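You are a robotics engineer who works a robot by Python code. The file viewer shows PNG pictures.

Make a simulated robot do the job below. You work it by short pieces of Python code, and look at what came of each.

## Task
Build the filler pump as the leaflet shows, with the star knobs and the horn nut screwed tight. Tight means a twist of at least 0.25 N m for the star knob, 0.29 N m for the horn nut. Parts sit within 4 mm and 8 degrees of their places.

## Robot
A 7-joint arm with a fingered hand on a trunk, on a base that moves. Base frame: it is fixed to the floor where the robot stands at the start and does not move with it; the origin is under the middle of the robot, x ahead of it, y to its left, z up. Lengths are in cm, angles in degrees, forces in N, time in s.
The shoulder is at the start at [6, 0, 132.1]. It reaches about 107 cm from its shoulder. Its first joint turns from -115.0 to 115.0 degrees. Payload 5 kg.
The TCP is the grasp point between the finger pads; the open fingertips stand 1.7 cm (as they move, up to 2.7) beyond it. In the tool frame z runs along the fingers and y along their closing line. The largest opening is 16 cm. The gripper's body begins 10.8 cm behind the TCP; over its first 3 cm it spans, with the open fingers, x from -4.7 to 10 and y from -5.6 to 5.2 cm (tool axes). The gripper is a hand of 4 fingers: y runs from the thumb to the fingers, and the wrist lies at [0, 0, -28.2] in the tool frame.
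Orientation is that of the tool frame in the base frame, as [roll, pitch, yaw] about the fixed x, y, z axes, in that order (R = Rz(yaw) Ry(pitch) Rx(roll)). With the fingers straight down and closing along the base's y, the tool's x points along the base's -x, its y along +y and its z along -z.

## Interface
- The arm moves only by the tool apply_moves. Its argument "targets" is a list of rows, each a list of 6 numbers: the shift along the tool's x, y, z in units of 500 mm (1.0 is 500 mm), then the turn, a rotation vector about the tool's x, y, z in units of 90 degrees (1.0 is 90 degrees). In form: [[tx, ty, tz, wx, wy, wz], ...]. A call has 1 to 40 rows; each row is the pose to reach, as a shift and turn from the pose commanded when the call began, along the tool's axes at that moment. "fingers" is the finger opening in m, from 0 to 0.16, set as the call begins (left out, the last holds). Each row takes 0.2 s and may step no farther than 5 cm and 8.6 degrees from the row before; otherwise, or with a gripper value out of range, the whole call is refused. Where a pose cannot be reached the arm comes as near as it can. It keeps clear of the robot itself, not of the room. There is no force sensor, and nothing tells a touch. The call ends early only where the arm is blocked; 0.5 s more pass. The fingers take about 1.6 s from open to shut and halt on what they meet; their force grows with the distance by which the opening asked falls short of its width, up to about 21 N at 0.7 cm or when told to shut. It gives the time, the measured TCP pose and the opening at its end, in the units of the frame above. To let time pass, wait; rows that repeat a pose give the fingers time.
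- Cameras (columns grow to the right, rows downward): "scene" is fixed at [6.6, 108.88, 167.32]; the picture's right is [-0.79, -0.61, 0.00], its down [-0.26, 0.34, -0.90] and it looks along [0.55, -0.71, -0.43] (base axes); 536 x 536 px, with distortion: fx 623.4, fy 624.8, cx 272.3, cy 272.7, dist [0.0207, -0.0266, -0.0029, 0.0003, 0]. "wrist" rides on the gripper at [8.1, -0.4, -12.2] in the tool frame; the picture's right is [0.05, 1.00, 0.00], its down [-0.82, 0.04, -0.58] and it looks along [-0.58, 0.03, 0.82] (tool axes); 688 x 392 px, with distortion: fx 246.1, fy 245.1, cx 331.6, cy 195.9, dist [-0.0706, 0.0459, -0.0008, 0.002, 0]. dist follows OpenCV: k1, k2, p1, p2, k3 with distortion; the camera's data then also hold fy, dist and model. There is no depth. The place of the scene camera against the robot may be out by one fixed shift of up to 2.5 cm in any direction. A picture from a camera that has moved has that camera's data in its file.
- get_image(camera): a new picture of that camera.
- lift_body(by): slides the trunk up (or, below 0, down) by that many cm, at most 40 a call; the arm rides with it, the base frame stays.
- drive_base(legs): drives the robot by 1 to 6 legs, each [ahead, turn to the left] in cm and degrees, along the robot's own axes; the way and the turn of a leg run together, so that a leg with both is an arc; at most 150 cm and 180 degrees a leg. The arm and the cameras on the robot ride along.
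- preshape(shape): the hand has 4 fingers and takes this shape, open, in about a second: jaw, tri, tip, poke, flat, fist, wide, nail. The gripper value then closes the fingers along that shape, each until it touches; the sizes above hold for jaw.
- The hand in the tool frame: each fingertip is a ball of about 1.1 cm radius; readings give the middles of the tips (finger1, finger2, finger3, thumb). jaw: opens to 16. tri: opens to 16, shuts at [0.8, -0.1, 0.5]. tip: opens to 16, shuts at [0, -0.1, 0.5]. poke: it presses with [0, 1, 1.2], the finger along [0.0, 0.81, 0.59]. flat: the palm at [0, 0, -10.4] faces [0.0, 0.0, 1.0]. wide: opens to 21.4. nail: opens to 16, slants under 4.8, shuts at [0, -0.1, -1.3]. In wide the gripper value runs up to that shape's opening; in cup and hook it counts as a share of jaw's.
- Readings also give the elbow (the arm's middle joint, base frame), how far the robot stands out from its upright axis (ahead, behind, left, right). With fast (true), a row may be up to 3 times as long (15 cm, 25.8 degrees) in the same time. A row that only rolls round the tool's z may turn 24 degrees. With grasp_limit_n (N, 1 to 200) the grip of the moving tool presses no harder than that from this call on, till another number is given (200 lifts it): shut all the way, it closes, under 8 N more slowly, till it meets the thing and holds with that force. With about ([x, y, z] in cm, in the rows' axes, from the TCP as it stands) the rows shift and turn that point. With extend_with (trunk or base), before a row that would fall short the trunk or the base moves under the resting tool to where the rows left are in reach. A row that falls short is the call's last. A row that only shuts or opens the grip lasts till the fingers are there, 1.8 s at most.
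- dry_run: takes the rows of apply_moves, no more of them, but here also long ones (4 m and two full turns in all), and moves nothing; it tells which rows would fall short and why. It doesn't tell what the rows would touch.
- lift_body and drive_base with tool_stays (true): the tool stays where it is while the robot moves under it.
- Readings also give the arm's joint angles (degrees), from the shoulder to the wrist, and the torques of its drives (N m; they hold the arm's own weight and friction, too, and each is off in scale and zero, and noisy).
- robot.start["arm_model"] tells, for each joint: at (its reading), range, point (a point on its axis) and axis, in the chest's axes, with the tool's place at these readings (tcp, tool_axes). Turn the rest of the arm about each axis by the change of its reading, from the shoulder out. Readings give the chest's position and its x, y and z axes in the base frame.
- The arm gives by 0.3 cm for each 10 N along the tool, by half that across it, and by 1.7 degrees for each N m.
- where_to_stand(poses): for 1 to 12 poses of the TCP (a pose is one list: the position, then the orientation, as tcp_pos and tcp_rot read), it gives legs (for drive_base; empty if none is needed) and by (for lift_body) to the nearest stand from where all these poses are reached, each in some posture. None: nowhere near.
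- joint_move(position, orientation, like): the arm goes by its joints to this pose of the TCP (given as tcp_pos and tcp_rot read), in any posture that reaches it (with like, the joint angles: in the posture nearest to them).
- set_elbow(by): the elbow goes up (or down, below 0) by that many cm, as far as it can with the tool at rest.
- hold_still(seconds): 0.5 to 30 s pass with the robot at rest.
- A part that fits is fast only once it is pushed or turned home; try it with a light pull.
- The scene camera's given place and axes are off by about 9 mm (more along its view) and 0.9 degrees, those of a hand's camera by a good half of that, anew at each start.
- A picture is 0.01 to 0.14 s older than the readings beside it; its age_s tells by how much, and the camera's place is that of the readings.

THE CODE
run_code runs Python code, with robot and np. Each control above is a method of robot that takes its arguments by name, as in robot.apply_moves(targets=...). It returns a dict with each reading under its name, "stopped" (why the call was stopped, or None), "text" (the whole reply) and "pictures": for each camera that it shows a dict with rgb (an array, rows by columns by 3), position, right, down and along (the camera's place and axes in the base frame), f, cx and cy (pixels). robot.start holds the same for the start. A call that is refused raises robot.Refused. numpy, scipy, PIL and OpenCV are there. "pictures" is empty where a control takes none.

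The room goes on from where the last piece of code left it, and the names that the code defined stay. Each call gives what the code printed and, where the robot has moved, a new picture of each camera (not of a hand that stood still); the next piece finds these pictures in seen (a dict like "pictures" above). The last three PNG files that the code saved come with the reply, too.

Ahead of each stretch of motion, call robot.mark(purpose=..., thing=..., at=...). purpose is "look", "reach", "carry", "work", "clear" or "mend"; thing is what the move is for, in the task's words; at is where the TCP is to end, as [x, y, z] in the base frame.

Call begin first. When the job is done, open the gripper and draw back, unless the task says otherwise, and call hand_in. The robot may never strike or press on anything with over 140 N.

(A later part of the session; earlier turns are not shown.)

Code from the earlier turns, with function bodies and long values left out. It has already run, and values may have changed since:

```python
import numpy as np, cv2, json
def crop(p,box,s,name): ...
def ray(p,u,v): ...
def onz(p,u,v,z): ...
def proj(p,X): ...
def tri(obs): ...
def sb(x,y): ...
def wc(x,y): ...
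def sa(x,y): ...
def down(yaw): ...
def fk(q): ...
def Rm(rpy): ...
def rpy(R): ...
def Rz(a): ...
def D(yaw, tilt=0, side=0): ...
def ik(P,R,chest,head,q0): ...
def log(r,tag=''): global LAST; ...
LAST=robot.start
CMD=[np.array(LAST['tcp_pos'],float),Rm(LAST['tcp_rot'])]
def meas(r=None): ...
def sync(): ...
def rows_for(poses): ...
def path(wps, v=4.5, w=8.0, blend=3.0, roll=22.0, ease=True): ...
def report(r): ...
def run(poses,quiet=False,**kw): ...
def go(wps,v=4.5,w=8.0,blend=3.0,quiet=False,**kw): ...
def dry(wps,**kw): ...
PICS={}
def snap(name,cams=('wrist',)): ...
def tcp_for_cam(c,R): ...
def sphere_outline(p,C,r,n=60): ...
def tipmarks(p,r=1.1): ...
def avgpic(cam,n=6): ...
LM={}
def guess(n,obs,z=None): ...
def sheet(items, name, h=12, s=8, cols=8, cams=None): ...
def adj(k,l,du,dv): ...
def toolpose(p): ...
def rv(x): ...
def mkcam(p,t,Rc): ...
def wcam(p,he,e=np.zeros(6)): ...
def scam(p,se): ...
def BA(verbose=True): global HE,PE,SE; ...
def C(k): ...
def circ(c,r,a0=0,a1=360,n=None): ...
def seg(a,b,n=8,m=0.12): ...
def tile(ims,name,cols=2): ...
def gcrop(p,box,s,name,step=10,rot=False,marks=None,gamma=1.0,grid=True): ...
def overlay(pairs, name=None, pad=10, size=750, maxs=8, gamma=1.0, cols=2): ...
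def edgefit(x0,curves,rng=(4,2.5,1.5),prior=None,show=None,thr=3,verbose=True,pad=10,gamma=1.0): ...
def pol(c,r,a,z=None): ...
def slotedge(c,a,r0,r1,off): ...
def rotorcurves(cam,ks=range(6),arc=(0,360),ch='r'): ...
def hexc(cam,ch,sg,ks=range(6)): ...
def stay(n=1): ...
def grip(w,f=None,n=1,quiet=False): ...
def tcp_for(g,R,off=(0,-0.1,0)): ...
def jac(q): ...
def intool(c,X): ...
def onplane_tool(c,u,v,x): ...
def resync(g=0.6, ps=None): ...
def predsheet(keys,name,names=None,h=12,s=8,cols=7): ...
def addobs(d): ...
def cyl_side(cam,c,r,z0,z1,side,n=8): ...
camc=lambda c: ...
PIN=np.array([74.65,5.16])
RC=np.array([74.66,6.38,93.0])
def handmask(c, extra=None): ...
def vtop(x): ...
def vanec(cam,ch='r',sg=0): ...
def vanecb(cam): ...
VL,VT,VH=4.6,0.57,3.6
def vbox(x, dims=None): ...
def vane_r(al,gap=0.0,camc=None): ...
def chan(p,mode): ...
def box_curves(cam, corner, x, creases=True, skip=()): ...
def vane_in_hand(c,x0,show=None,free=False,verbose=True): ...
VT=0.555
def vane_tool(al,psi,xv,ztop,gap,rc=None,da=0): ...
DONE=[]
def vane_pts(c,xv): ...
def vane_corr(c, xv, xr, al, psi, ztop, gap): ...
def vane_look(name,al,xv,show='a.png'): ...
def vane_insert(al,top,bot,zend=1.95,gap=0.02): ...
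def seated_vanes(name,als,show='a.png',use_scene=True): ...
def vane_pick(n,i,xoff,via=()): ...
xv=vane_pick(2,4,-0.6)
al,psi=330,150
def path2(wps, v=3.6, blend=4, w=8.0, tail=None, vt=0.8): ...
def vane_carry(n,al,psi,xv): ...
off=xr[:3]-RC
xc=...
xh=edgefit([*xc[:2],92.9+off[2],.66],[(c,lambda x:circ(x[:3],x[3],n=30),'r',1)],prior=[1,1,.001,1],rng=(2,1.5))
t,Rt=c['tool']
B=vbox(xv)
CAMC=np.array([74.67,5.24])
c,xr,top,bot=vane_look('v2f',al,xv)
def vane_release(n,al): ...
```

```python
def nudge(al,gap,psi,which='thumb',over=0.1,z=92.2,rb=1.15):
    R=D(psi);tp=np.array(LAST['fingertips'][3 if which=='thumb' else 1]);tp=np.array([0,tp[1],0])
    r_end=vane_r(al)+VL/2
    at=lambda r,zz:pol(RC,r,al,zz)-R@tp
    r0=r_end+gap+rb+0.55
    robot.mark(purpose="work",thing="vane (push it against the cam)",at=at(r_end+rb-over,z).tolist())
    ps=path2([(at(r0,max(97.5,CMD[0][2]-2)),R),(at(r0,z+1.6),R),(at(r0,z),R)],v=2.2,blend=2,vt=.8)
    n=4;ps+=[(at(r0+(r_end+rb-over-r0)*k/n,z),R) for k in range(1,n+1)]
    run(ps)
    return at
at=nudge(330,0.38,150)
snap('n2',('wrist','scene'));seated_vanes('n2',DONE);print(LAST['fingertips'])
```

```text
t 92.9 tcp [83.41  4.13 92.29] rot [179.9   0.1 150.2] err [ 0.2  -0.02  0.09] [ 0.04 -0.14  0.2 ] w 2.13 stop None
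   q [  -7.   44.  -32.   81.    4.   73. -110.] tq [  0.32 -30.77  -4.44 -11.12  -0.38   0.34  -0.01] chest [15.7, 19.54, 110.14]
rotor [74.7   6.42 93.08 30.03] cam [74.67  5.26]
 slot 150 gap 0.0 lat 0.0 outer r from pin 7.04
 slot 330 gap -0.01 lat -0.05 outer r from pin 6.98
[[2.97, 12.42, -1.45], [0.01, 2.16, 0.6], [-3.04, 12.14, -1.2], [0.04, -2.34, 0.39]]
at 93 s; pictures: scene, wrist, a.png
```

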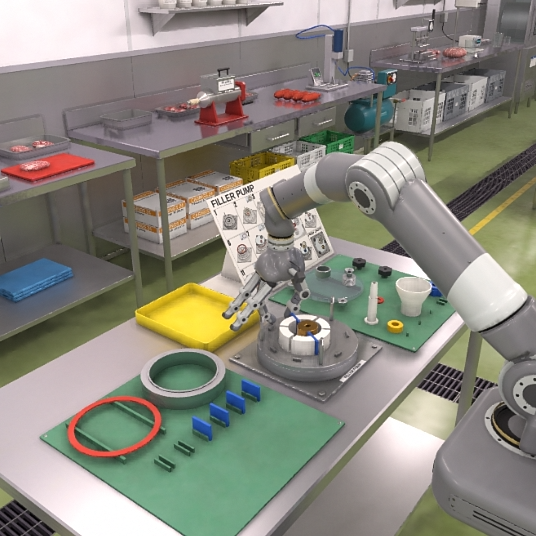

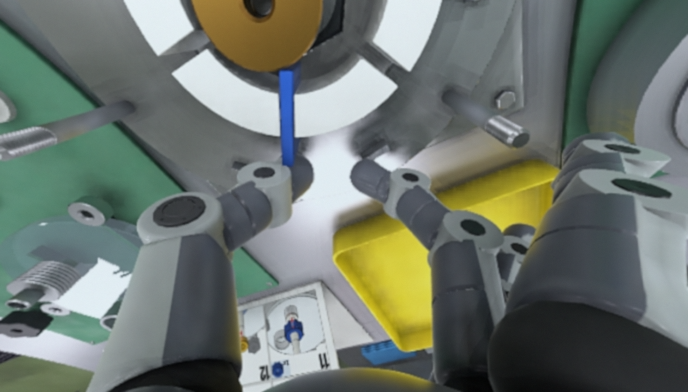

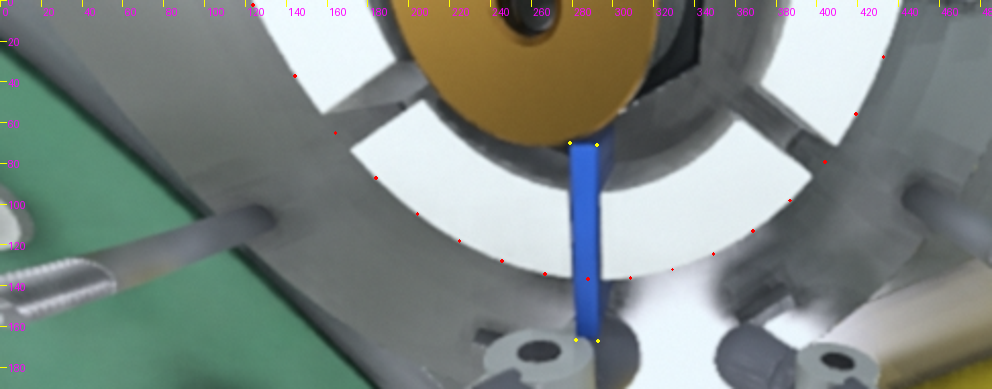

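```python
robot.mark(purpose="clear",thing="vane 2 of 6",at=at(9.3,99).tolist())
xv=vane_pick(3,3,1.45,via=[(at(9.2,92.9),D(150)),(at(9.3,99.5),D(150))])
al,psi=270,90
```

```text
t 96.0 tcp [75.97 41.13 92.02] rot [179.9  -0.1 179.9] err [-0.21 -0.12  0.02] [ 0.1  0.1 -0.1] w 2.13 stop None
   q [-39.  35. -23.  93.  -2.  65. -97.] tq [  0.72 -29.    -2.5  -11.9   -0.22  -0.06  -0.05] chest [15.7, 19.54, 110.1]
vane in tool [1.37 0.02 2.89] ang 0.9
   tips [[3.04, 11.18, -0.36], [0.0, 0.95, 0.56], [-2.97, 11.24, -0.46], [-0.07, -1.42, 0.37]]
t 100.0 tcp [76.36 41.15 94.53] rot [179.8   0.  180. ] err [ 0.1  -0.18  0.07] [ 0.2 -0.  -0. ] w 0.22 stop None
   q [-39.  34. -24.  92.  -3.  68. -98.] tq [ -0.09 -28.57  -2.74 -12.4   -0.31   0.02   0.04] chest [15.68, 19.56, 110.18]
fit [1.6, -0.042, -0.073, 3.166, -0.819, -0.169, 4.6, 0.548, 3.6] n [16, 14, 16, 3, 3, 3, 6, 6] med 0.13
at 100 s; pictures: scene, wrist, b.png
```

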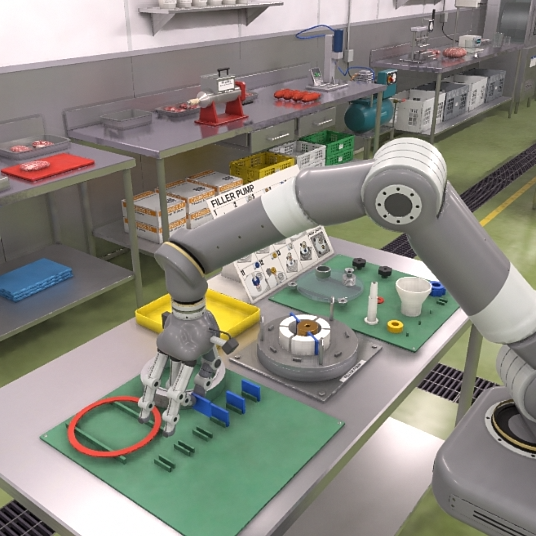

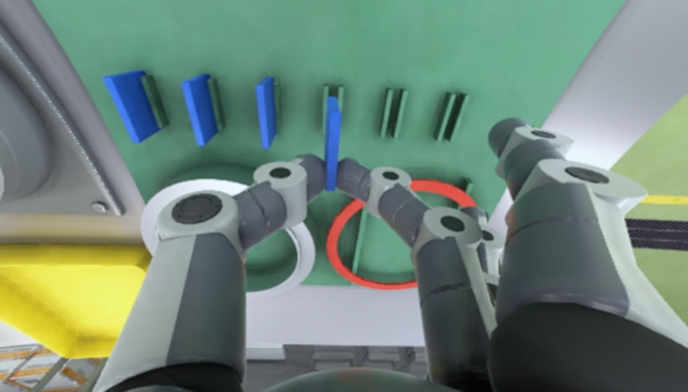

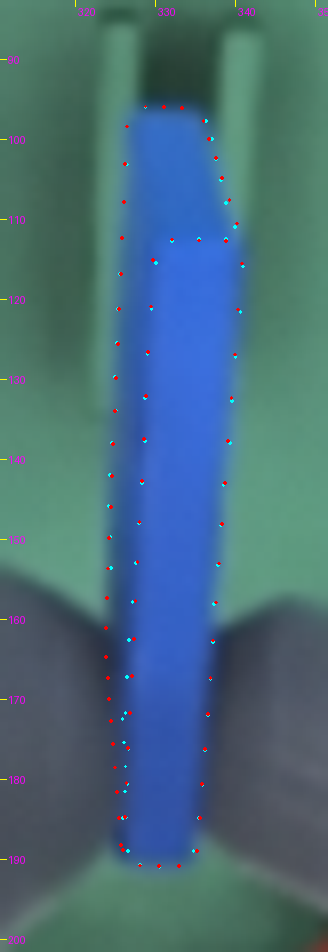

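```python
c,xr,top,bot=vane_carry(3,al,psi,xv)
```

```text
t 104.5 tcp [74.78 -1.17 96.8 ] rot [176.6  -0.2  89.9] err [ 0.08  0.01 -0.17] [-0.02 -0.23  0.06] w 0.22 stop None
   q [-14.  34. -48.  97.  12.  70. -64.] tq [  0.38 -25.09  -5.46 -11.55  -0.18  -0.06   0.  ] chest [15.69, 19.54, 110.16]
rotor [74.72  6.45 92.95 30.  ] vane change in hand [-0.   -0.01  0.02  0.23 -0.57 -0.02]
  top(r,lat,z) [6.07 0.05 3.92] bottom ends [3.81 0.06 0.3 ] [8.41 0.06 0.35] gap 0.23
at 104 s; pictures: scene, wrist, a.png
```

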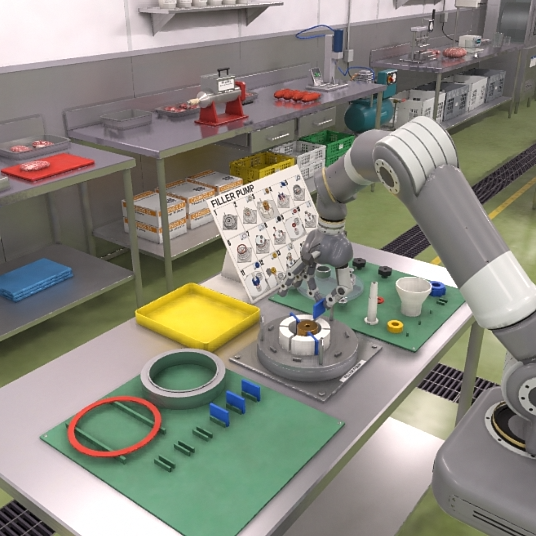

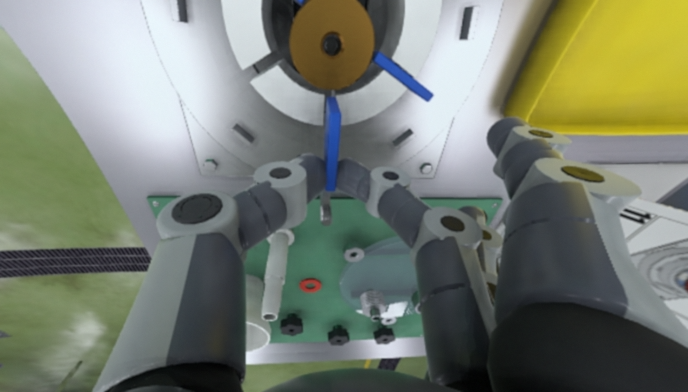

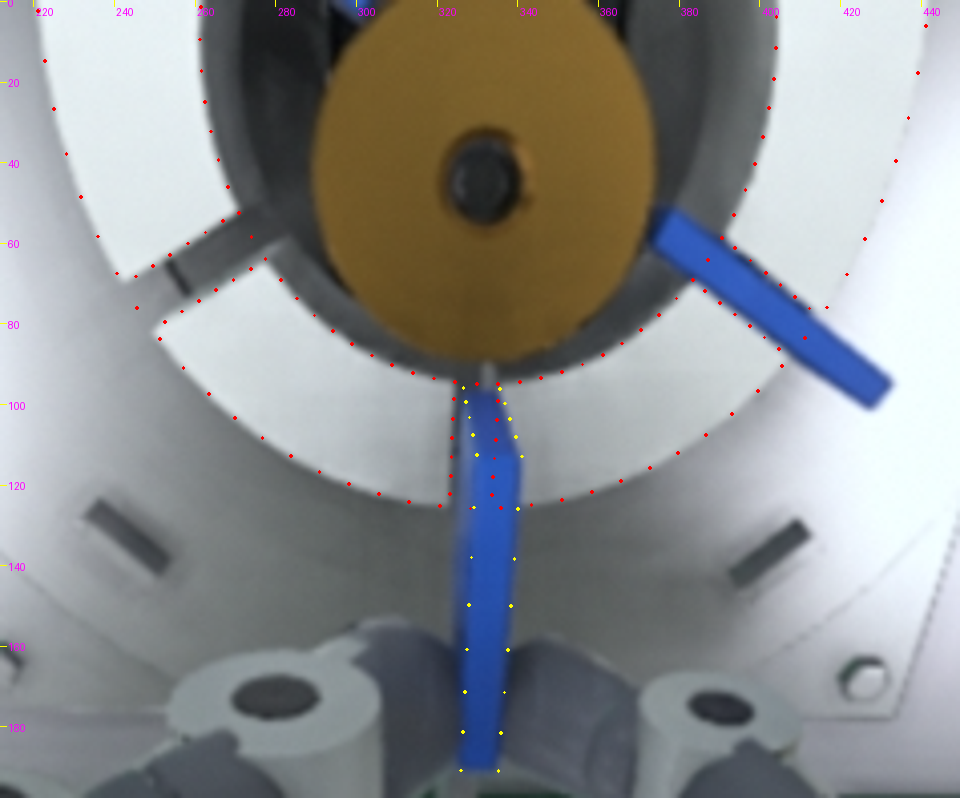

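```python
def vane_insert_deep(al,top,bot,zend=0.05,gap=-0.08):
    u=pol([0,0,0],1,al);n=pol([0,0,0],1,al+90)
    lat=-bot[1]*n;dz=zend-top[2];g0=top[0]-vane_r(al);dr=gap-g0;dr0=max(0.15-g0,0)
    p0=CMD[0].copy();R=CMD[1]
    robot.mark(purpose="carry",thing="vane into its slot",at=(p0+[0,0,dz]).tolist())
    zs=[-.12,-.5,-1.1,-1.9,-2.7,dz+.5,dz+.1]
    run([(p0+lat+dr0*u+[0,0,z],R) for z in zs]+[(p0+lat+dr*u+[0,0,dz],R)])
vane_insert_deep(al,top,bot)
c,xr,top,bot=vane_look('v3f',al,xv)
```

```text
t 106.3 tcp [74.65 -0.94 92.97] rot [176.6  -0.2  89.9] err [ 0.01 -0.07 -0.13] [-0.02 -0.23  0.06] w 0.24 stop None
   q [-13.  37. -46. 100.  17.  64. -64.] tq [ -0.44 -26.04  -5.26 -10.39  -0.1    0.38   0.02] chest [15.69, 19.54, 110.15]
rotor [74.67  6.43 93.04 29.92] vane change in hand [-0.14  0.07  0.27 -3.64 -3.81  1.35]
  top(r,lat,z) [ 5.77 -0.07 -0.  ] bottom ends [ 3.51 -0.05 -3.63] [ 8.11 -0.04 -3.57] gap -0.07
at 106 s; pictures: scene, wrist, a.png
```

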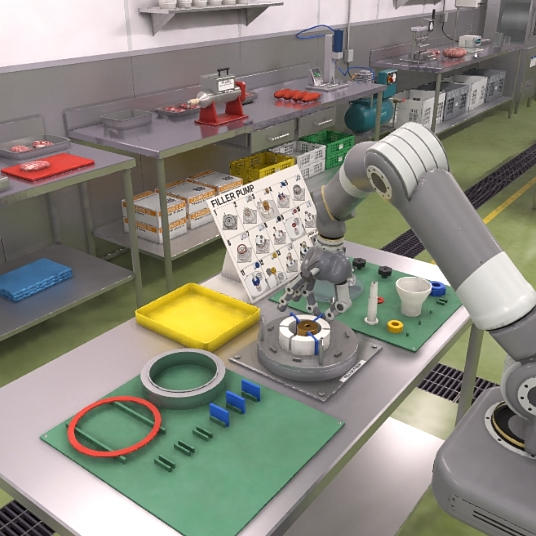

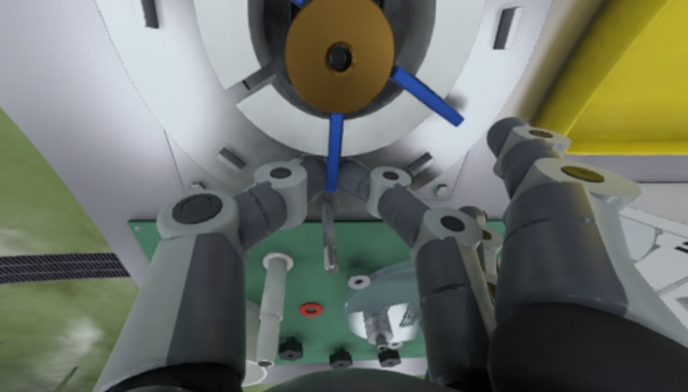

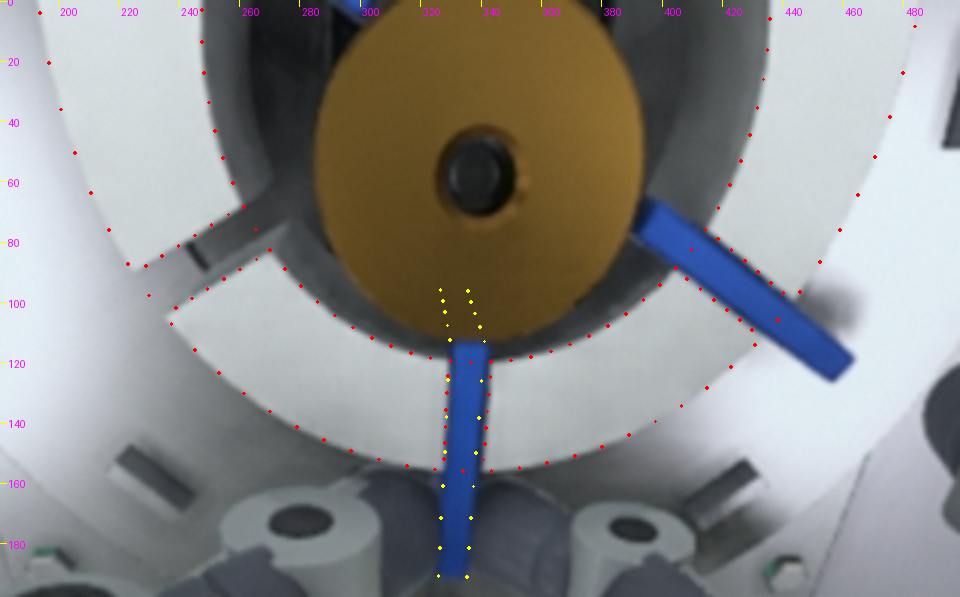

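```python
vane_release(3,al)
xv=vane_pick(4,2,-0.85)
al,psi=90,90
```

```text
tips [[2.91, 12.49, -1.52], [-0.07, 2.1, 0.75], [-3.08, 12.4, -1.38], [0.07, -2.21, 0.34]]
t 108.9 tcp [74.73 -0.94 98.64] rot [176.3  -0.2  89.7] err [ 0.09 -0.07  0.04] [-0.03 -0.53 -0.14] w 2.02 stop None
   q [-15.  33. -49.  97.  10.  72. -64.] tq [  0.9  -23.81  -5.39 -12.09  -0.3   -0.06   0.01] chest [15.75, 19.56, 110.08]
rotor [74.76  6.38 93.06 29.83] cam [74.65  5.29]
 slot 150 gap 0.15 lat -0.02 outer r from pin 7.21
 slot 330 gap 0.1 lat 0.05 outer r from pin 7.11
 slot 270 gap -0.03 lat -0.01 outer r from pin 6.89
t 112.7 tcp [74.05 36.19 92.14] rot [-180.     0.2 -179.9] err [ 0.17 -0.06  0.14] [ 0.  -0.2  0.1] w 2.02 stop None
   q [ -36.   30.  -23.  101.   -1.   60. -100.] tq [  1.09 -26.83  -2.28 -11.26  -0.19  -0.12  -0.05] chest [15.64, 19.58, 110.16]
vane in tool [-0.68  0.04  3.06] ang 1.1
   tips [[2.97, 11.09, -0.39], [0.04, 1.01, 0.61], [-3.0, 11.09, -0.43], [-0.01, -1.52, 0.33]]
t 116.9 tcp [73.72 36.28 94.3 ] rot [ 179.9    0.3 -179.8] err [ 0.01 -0.07  0.01] [ 0.1 -0.3  0.2] w 0.37 stop None
   q [-36.  28. -23. 100.  -4.  63. -99.] tq [  0.72 -25.43  -2.08 -12.02  -0.28   0.06  -0.01] chest [15.66, 19.57, 110.16]
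fit [-0.966, -0.054, -0.262, 1.595, -0.021, -0.363, 4.6, 0.53, 3.6] n [13, 16, 16, 3, 1, 3, 10, 8] med 0.18
at 117 s; pictures: scene, wrist, a.png, b.png
```

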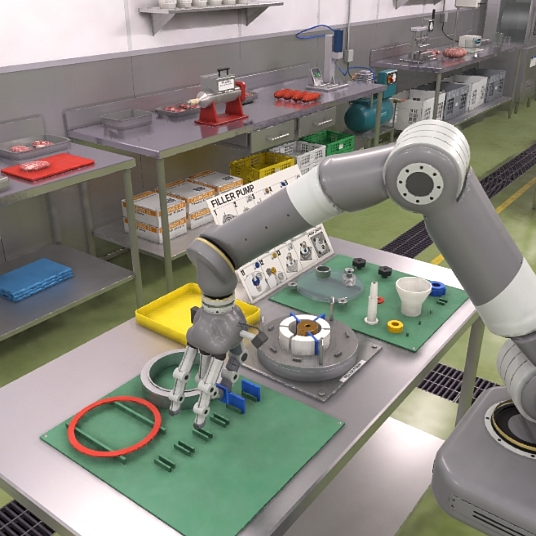

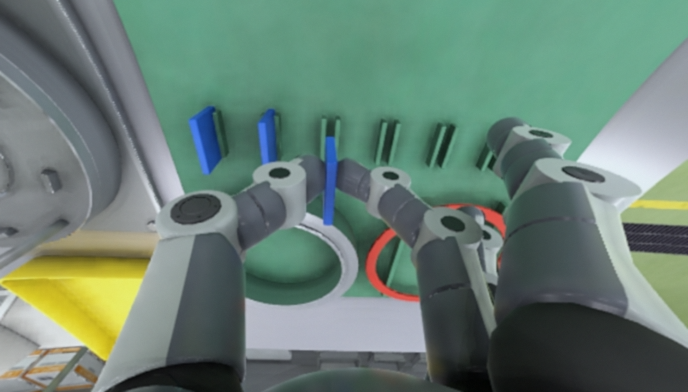

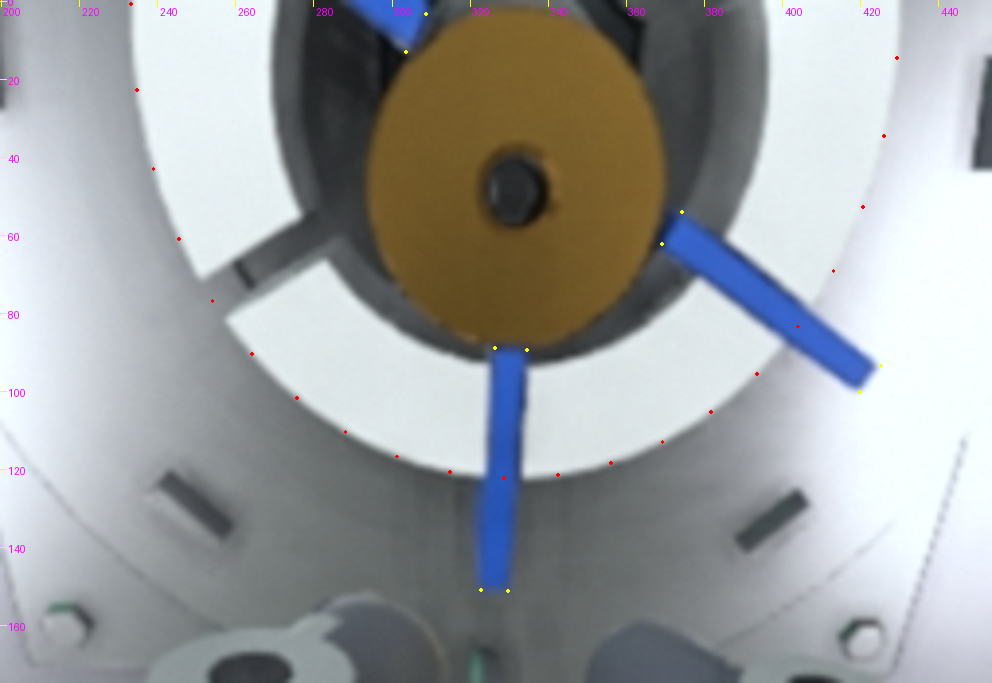

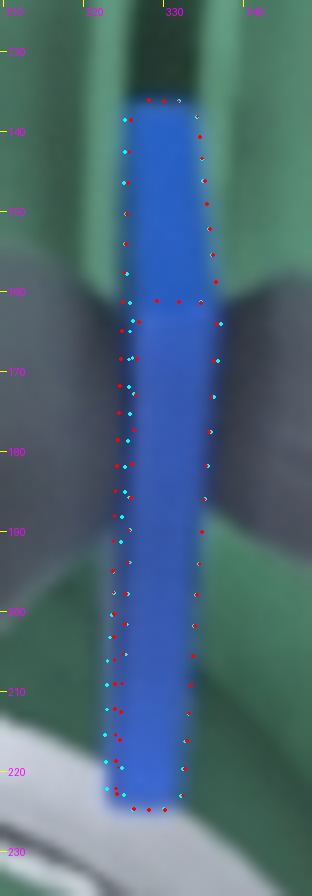

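```python
xv[1]-=0.015
c,xr,top,bot=vane_carry(4,al,psi,xv)
t,Rt=c['tool'];print([ (Rt.T@(LM[k]-t)).round(1) for k in('st2','st3')],LAST['fingertips'])
```

```text
t 121.0 tcp [74.8  10.95 96.77] rot [178.2   0.7  89.9] err [ 0.06 -0.07 -0.01] [-0.13 -0.2   0.27] w 0.37 stop None
   q [-28.  30. -47. 103.   8.  67. -48.] tq [ -0.17 -23.8   -4.93 -11.39  -0.24  -0.24   0.05] chest [15.65, 19.55, 110.18]
rotor [74.68  6.41 93.1  28.96] vane change in hand [ 0.03 -0.02 -0.09  0.28 -0.33  0.31]
  top(r,lat,z) [3.54 0.06 3.92] bottom ends [5.8  0.1  0.29] [ 1.2  -0.    0.35] gap -0.02
[array([ 1. , -8.2,  0.5]), array([1.1, 7.9, 1. ])] [[3.02, 9.41, 0.45], [0.04, 1.01, 0.61], [-2.99, 9.52, 0.47], [-0.01, -1.52, 0.33]]
at 121 s; pictures: scene, wrist, a.png
```

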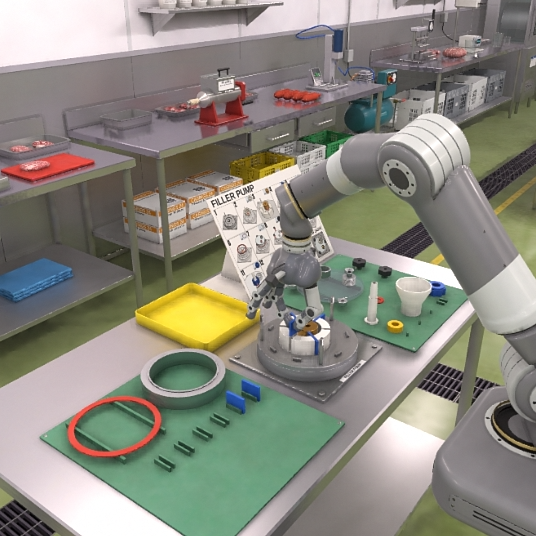

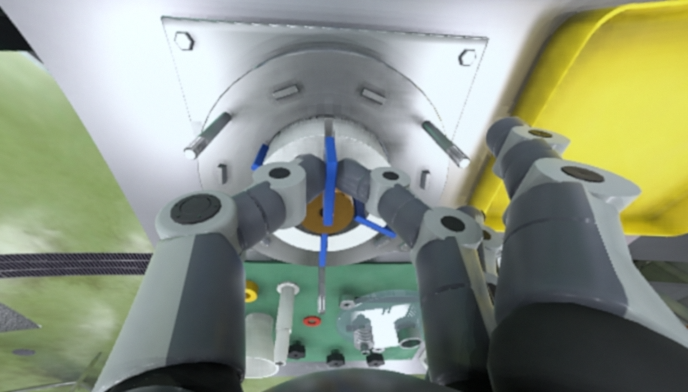

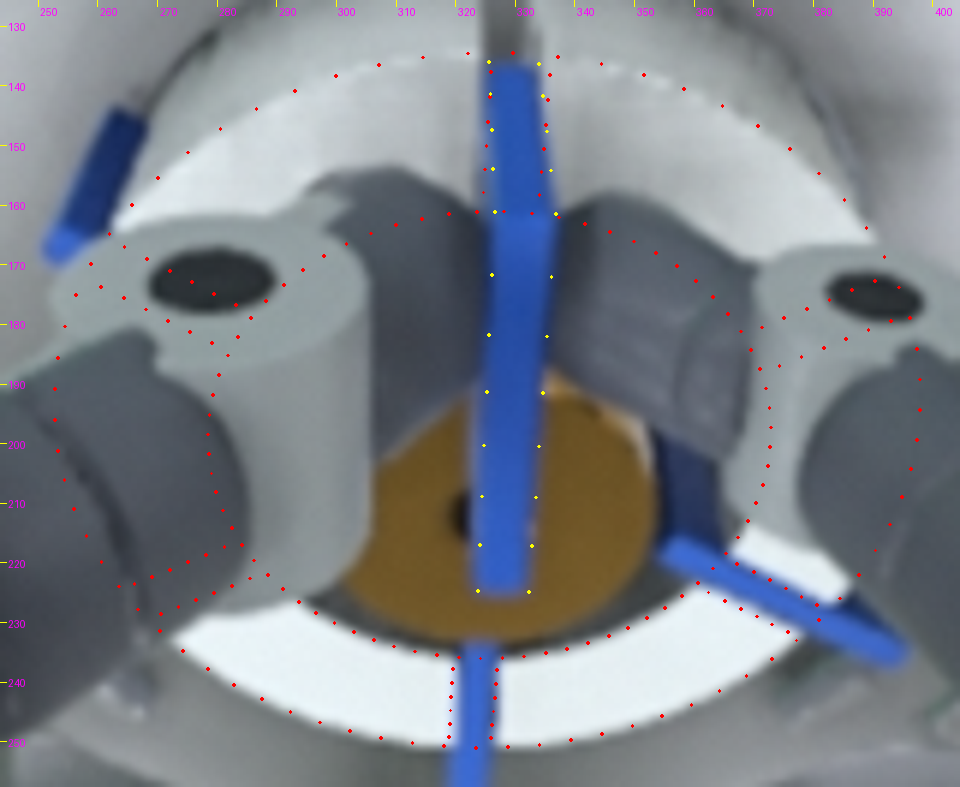

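```python
def vane_meas(name,al,xv):
    c=C(name);handmask(c,[vane_pts(c,xv)])
    xr=edgefit([*RC,5.80,3.79,30,.68],rotorcurves(c),prior=[2,2,1,.001,.001,.15,.01],rng=(3,1.5),verbose=False)
    t,R=c['tool'];B=vbox(xv);a=np.radians(al+xr[5]-30);u=np.array([np.cos(a),np.sin(a),0]);n=np.array([-u[1],u[0],0])
    loc=lambda X:np.array([(X-xr[:3])@u,(X-xr[:3])@n,X[2]-xr[2]])
    top=loc(t+R@B(0,0,0));b1,b2=loc(t+R@B(1,0,1)),loc(t+R@B(-1,0,1))
    print('rotor',xr[[0,1,2,5]],'top(r,lat,z)',top,'bottom ends',b1,b2,'gap',round(top[0]-vane_r(al),2))
    bot=b2+(b1-b2)*(4.8-b2[0])/(b1[0]-b2[0])
    return c,xr,top,bot
def vane_look(name,al,xv,show='a.png'):
    snap(name);c,xr,top,bot=vane_meas(name,al,xv);t,R=c['tool'];B=vbox(xv)
    if show: overlay([(c,[np.concatenate([f(xr) for _,f,_,_ in rotorcurves(c)]),(np.concatenate([seg(t+R@B(i,j,0),t+R@B(i,j,1),5,0) for i in(1,) for j in(-1,1)]+[seg(t+R@B(1,j,0),t+R@B(-1,j,0),8,0) for j in(-1,1)]),(255,255,0))])],show,pad=8,size=600)
    return c,xr,top,bot
c,xr,top,bot=vane_meas('v4d',al,xv)
assert abs(bot[1])<0.12
vane_insert(al,top,bot,zend=2.05,gap=0.0)
c,xr,top,bot=vane_look('v4f',al,xv)
```

```text
rotor [74.68  6.41 93.09 29.98] top(r,lat,z) [ 3.55 -0.    3.92] bottom ends [ 5.8  -0.    0.29] [ 1.2  -0.02  0.35] gap -0.01
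t 122.2 tcp [74.78 10.93 94.96] rot [178.2   0.6  89.9] err [ 0.05 -0.11  0.05] [-0.03 -0.2   0.27] w 0.37 stop None
   q [-28.  31. -46. 104.  10.  64. -48.] tq [  1.28 -21.19  -4.78 -10.05  -0.6   -0.4   -0.04] chest [15.64, 19.57, 110.19]
rotor [74.73  6.45 93.11 30.07] top(r,lat,z) [3.51 0.01 2.07] bottom ends [ 5.77  0.01 -1.56] [ 1.17 -0.   -1.51] gap -0.05
at 122 s; pictures: scene, wrist, a.png
```

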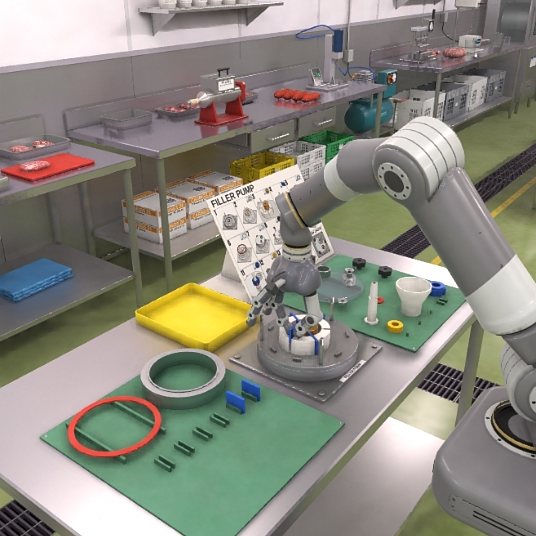

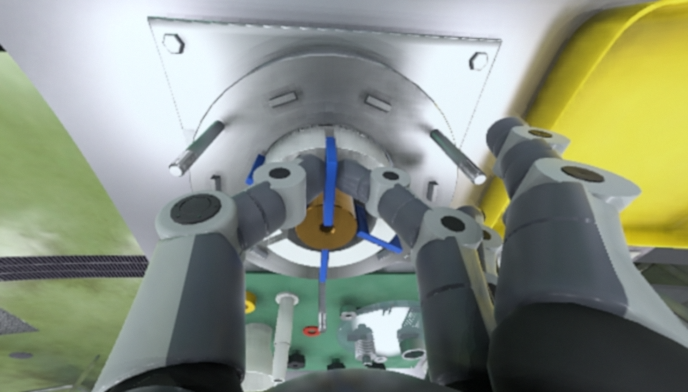

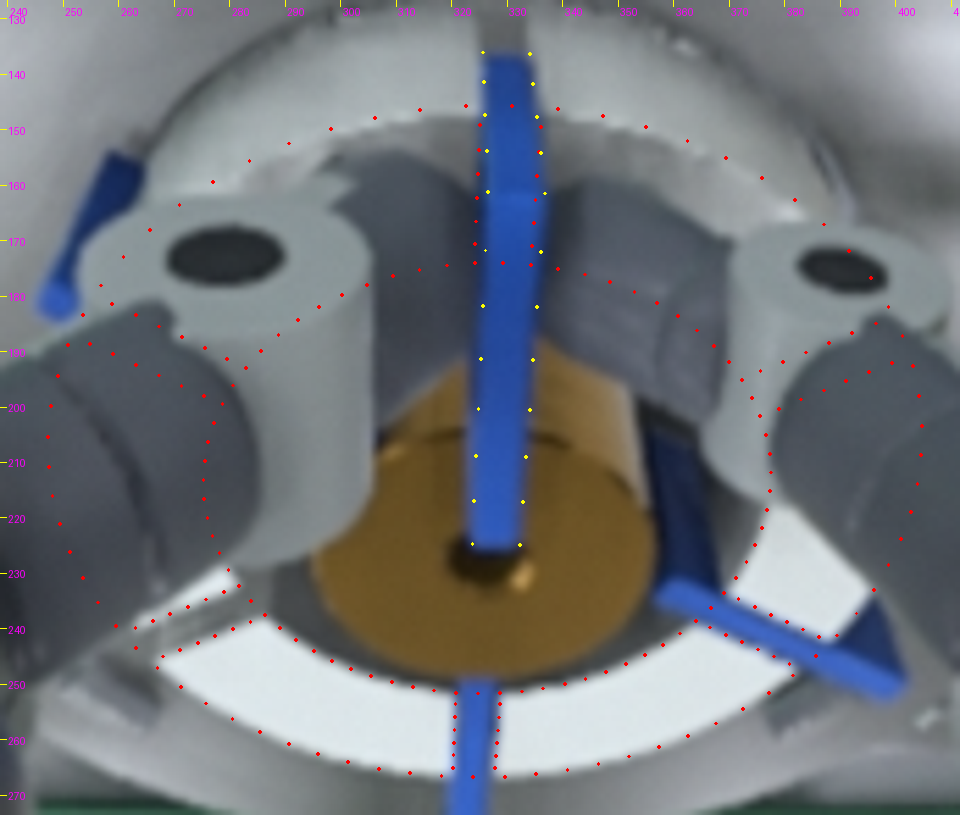

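```python
def seated_vanes(name,als,show='a.png'):
    c=handmask(C(name))
    xr=edgefit([*RC,5.80,3.79,30,.68],rotorcurves(c),prior=[2,2,1,.001,.001,.2,.01],rng=(3,1.5),verbose=False)
    off=xr[:3]-RC;print('rotor',xr[[0,1,2,5]]);L=[];out={}
    for a in als:
        def corner(x,a=a):
            cc=pol(xr[:3],x[0],a+xr[5]-30)+x[1]*pol([0,0,0],1,a+90)+[0,0,x[2]];Rv=D(a+x[3])
            return lambda i,j,k:cc+Rv@np.array([i*VL/2,j*VT/2,k*VH])
        x0=[vane_r(a)+.05,0,-0.03,0]
        def top(x): B=corner(x);return [B(1,-1,0),B(1,1,0),B(-1,1,0),B(-1,-1,0)]
        cv=[]
        for k in range(4):
            pa,pb=proj(c,[top(x0)[k],top(x0)[(k+1)%4]]);cen=proj(c,np.mean(top(x0),0))[0];nn=np.array([-(pb-pa)[1],(pb-pa)[0]]);sg=1 if (cen-pa)@nn>0 else -1
            cv.append((c,lambda x,k=k:seg(top(x)[k],top(x)[(k+1)%4],10 if k%2 else 3,.1 if k%2 else .3),'bg',sg))
        x=edgefit(x0,cv,prior=[1,.05,.001,1],rng=(5,2,1.5),verbose=False,thr=6)
        B=corner(x);rr=max(np.linalg.norm((B(1,j,0)-off)[:2]-PIN) for j in(-1,1))
        print(' slot',a,'gap',round(x[0]-vane_r(a),2),'outer r from pin',round(rr,2));out[a]=x
        L.append(np.array(top(x)))
    if show: overlay([(c,[circ(xr[:3],5.8,n=36),(np.concatenate(L),(255,255,0))])],show,pad=25,size=620)
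    return out
vane_release(4,al)
```

```text
tips [[3.04, 12.27, -1.41], [-0.02, 2.1, 0.63], [-3.03, 12.4, -1.37], [0.08, -2.68, 0.36]]
t 124.8 tcp [ 74.77  11.18 100.28] rot [178.2   0.7  89.9] err [ 0.04  0.14 -0.13] [-0.13 -0.2   0.27] w 2.06 stop None
   q [-29.  27. -48. 101.   3.  71. -46.] tq [  0.34 -22.87  -4.4  -12.56  -0.38  -0.12   0.01] chest [15.65, 19.56, 110.18]
rotor [74.76  6.47 93.03 29.99]
 slot 150 gap 0.1 outer r from pin 7.15
 slot 330 gap 0.01 outer r from pin 7.01
 slot 270 gap -0.01 outer r from pin 6.91
 slot 90 gap 0.13 outer r from pin 7.21
at 125 s; pictures: scene, wrist, a.png, b.png
```

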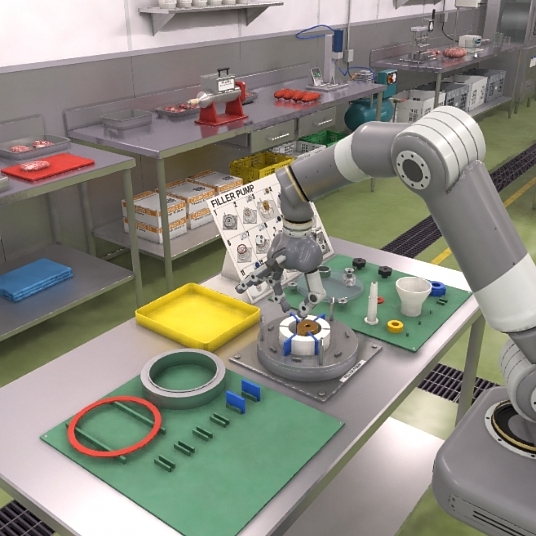

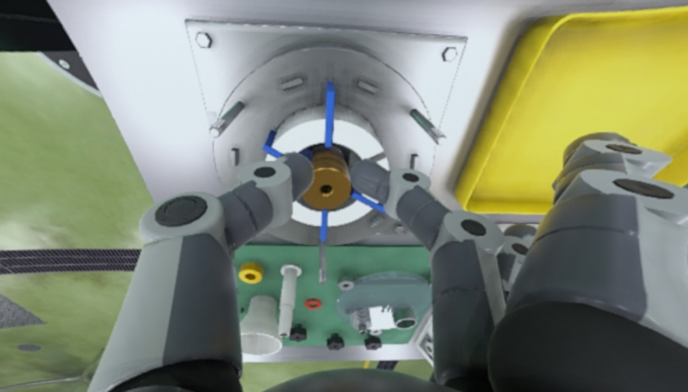

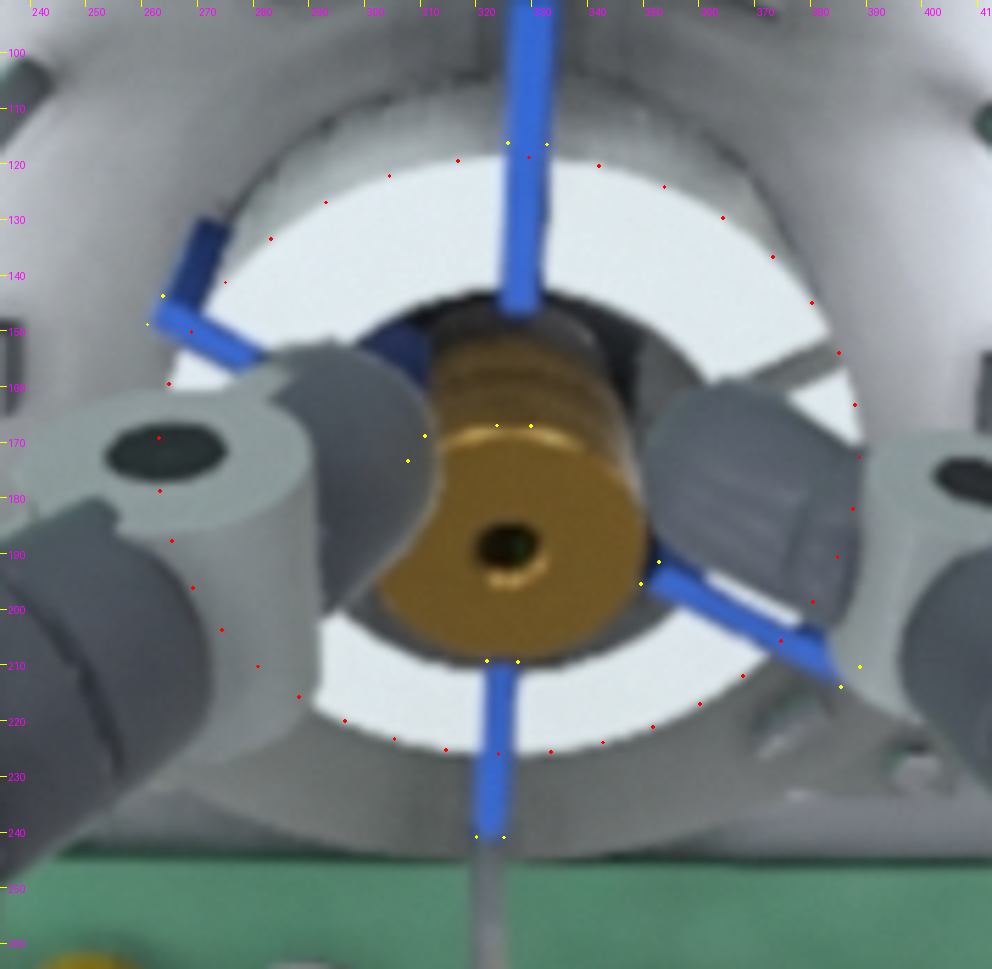

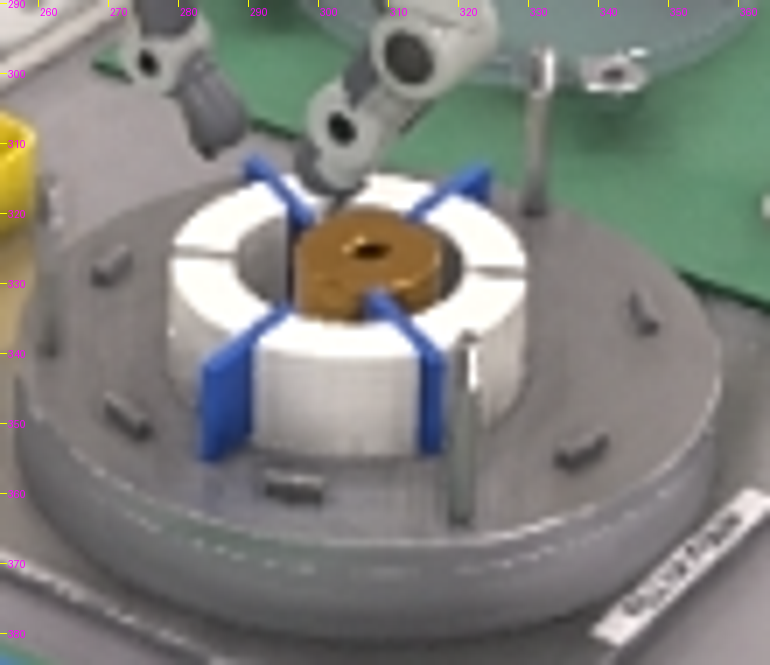

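```python
c=C('v4g');e=onz(c,328,147,92.97)-[.1,.09,0];print('inner end',e,'gap',e[1]-(CAMC[1]+2.4))
g=e[1]-(CAMC[1]+2.4)
def nudge(al,gap,psi,which='thumb',over=0.1,z=92.2,rb=1.15,back=.55):
    R=D(psi);tp=np.array(LAST['fingertips'][3 if which=='thumb' else 1]);tp=np.array([0,np.clip(tp[1],-2.35,2.2),0])
    r_end=vane_r(al)+VL/2
    at=lambda r,zz:pol(RC,r,al,zz)-R@tp
    r0=r_end+gap+rb+back
    robot.mark(purpose="mend",thing="vane (push it against the cam)",at=at(r_end+rb-over,z).tolist())
    ps=path2([(at(r0,max(98.5,CMD[0][2]-2)),R),(at(r0,z+1.6),R),(at(r0,z),R)],v=2.2,blend=2,vt=.8)
    n=max(3,int((r0-r_end-rb)/.35));ps+=[(at(r0+(r_end+rb-over-r0)*k/n,z),R) for k in range(1,n+1)]
    run(ps)
    return at
at=nudge(90,g,108,z=92.8,over=0.0)
snap('n4',('wrist','scene'));seated_vanes('n4',DONE);gcrop(PICS['n4_s'],(255,290,365,385),7,'b.png',10);
```

```text
inner end [74.67  9.7  92.97] gap 2.0603547590068114
t 128.1 tcp [76.82 14.09 92.61] rot [-180.    -0.3  107.9] err [-0.02 -0.01 -0.19] [ 0.29  0.09 -0.1 ] w 2.06 stop None
   q [-24.  34. -39.  99.   8.  65. -61.] tq [  1.78 -26.22  -5.72 -11.03  -0.73  -0.45  -0.06] chest [15.64, 19.57, 110.11]
rotor [74.68  6.35 92.98 29.94]
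 slot 150 gap 0.04 outer r from pin 7.09
 slot 330 gap -0.08 outer r from pin 6.93
 slot 270 gap -0.05 outer r from pin 6.88
 slot 90 gap -0.07 outer r from pin 7.02
at 128 s; pictures: scene, wrist, a.png, b.png
```

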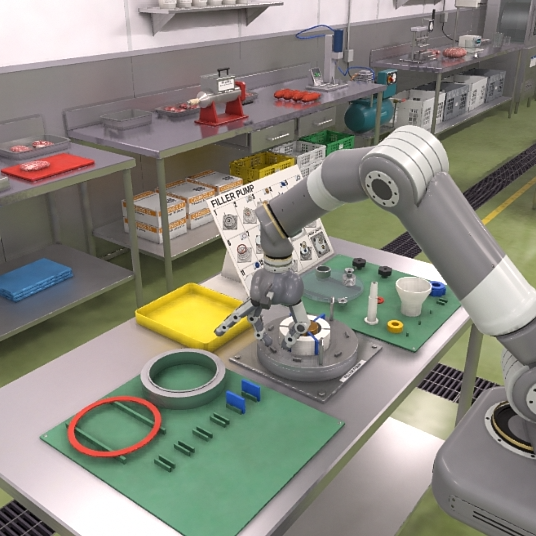

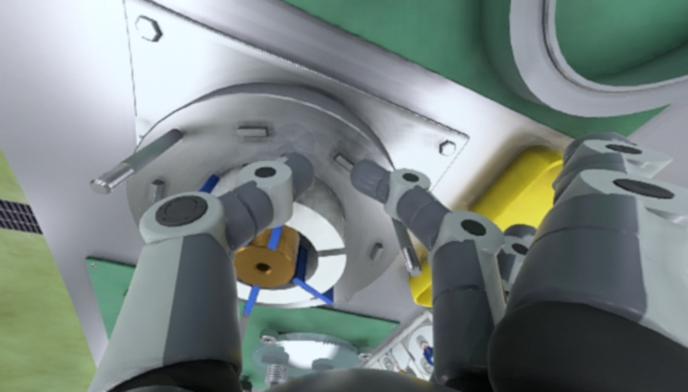

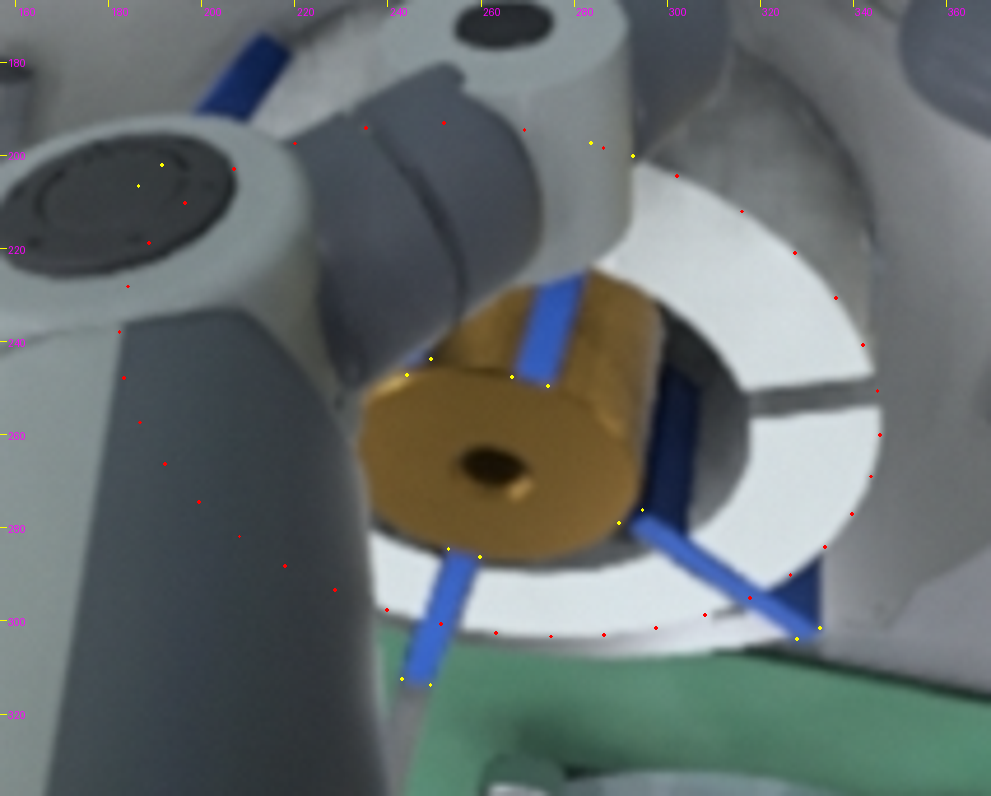

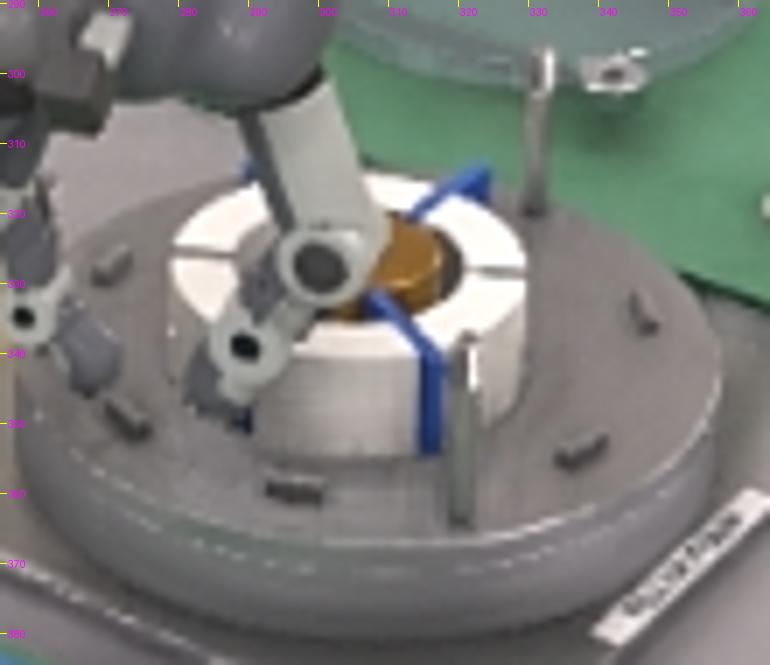

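```python
xv=vane_pick(5,1,0.0,via=[(at(7.6,93.6),D(108)),(at(7.8,99.5),D(112))])
al,psi=30,210
P,R=vane_tool(al,psi,xv,3.6+0.45,0.12)
dry([([P[0],P[1]+1.5,101.5],R),(P,R),(P-[0,0,2.2],R)])
```

```text
t 131.8 tcp [74.59 31.26 92.04] rot [179.8   0.1 179.9] err [-0.14  0.01  0.04] [ 0.2 -0.1 -0.1] w 2.38 stop None
   q [ -31.   30.  -22.  102.   -2.   60. -105.] tq [  1.04 -26.41  -2.05 -11.12  -0.2   -0.1   -0.05] chest [15.63, 19.58, 110.2]
vane in tool [-0.07 -0.05  2.91] ang 0.5
   tips [[2.99, 11.09, -0.21], [0.01, 1.05, 0.54], [-3.04, 10.75, -0.21], [0.04, -1.39, 0.41]]
t 136.1 tcp [74.76 31.37 94.46] rot [ 179.7    0.2 -180. ] err [-0.04  0.11  0.02] [ 0.3 -0.2  0. ] w 0.29 stop None
   q [ -30.   28.  -22.  101.   -4.   63. -105.] tq [  0.59 -25.65  -2.18 -12.16  -0.34   0.06  -0.01] chest [15.65, 19.56, 110.19]
fit [0.11, -0.023, -0.286, 4.052, -0.531, -0.168, 4.6, 0.548, 3.6] n [16, 10, 16, 3, 3, 3, 4, 7] med 0.12
8 every row is in reach
fingertips at the last pose, as now bent (base frame): [[71.0, 15.3, 94.7], [77.8, 9.4, 94.0], [76.2, 18.3, 94.7], [79.0, 7.3, 94.1]]
at 136 s; pictures: scene, wrist, b.png
```

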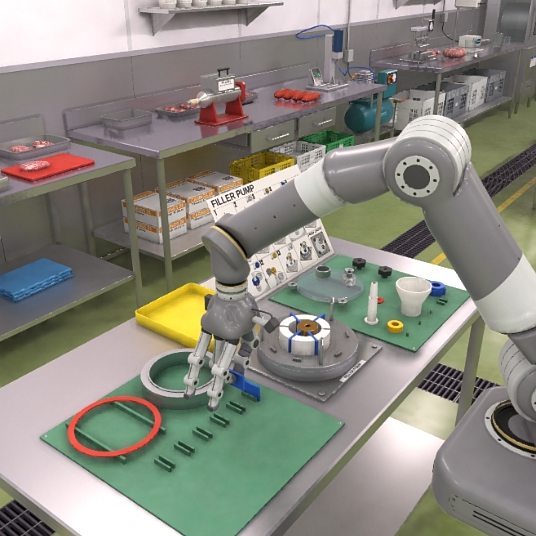

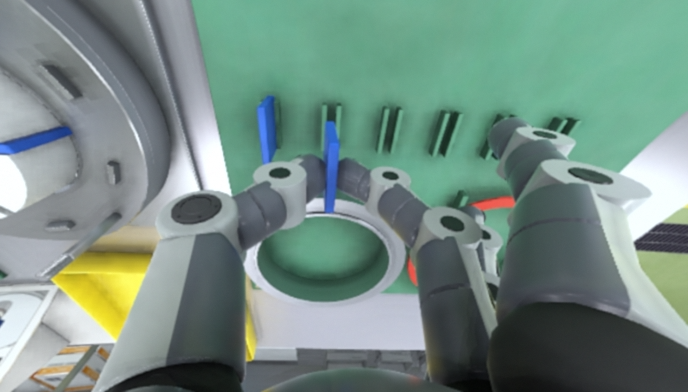

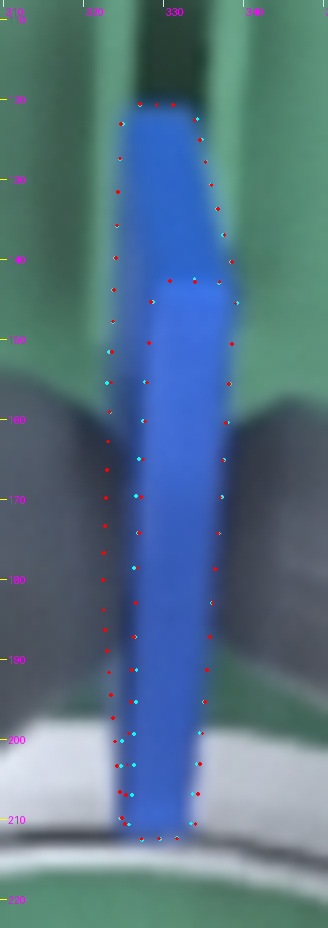

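```python
c,xr,top,bot=vane_carry(5,al,psi,xv)
```

```text
t 139.3 tcp [78.45  8.65 96.55] rot [ 176.     0.  -150.1] err [ 0.12  0.1  -0.22] [-0.08  0.03  0.07] w 0.29 stop None
   q [  -3.   32.  -20.   90.   -6.   75. -163.] tq [  0.72 -28.32  -1.96 -12.13  -0.17   0.05   0.03] chest [15.61, 19.5, 110.12]
rotor [74.62  6.42 92.95 30.02] top(r,lat,z) [ 4.27 -0.01  3.88] bottom ends [ 2.   -0.01  0.26] [ 6.6  -0.01  0.3 ] gap 0.24
at 139 s; pictures: scene, wrist, a.png
```

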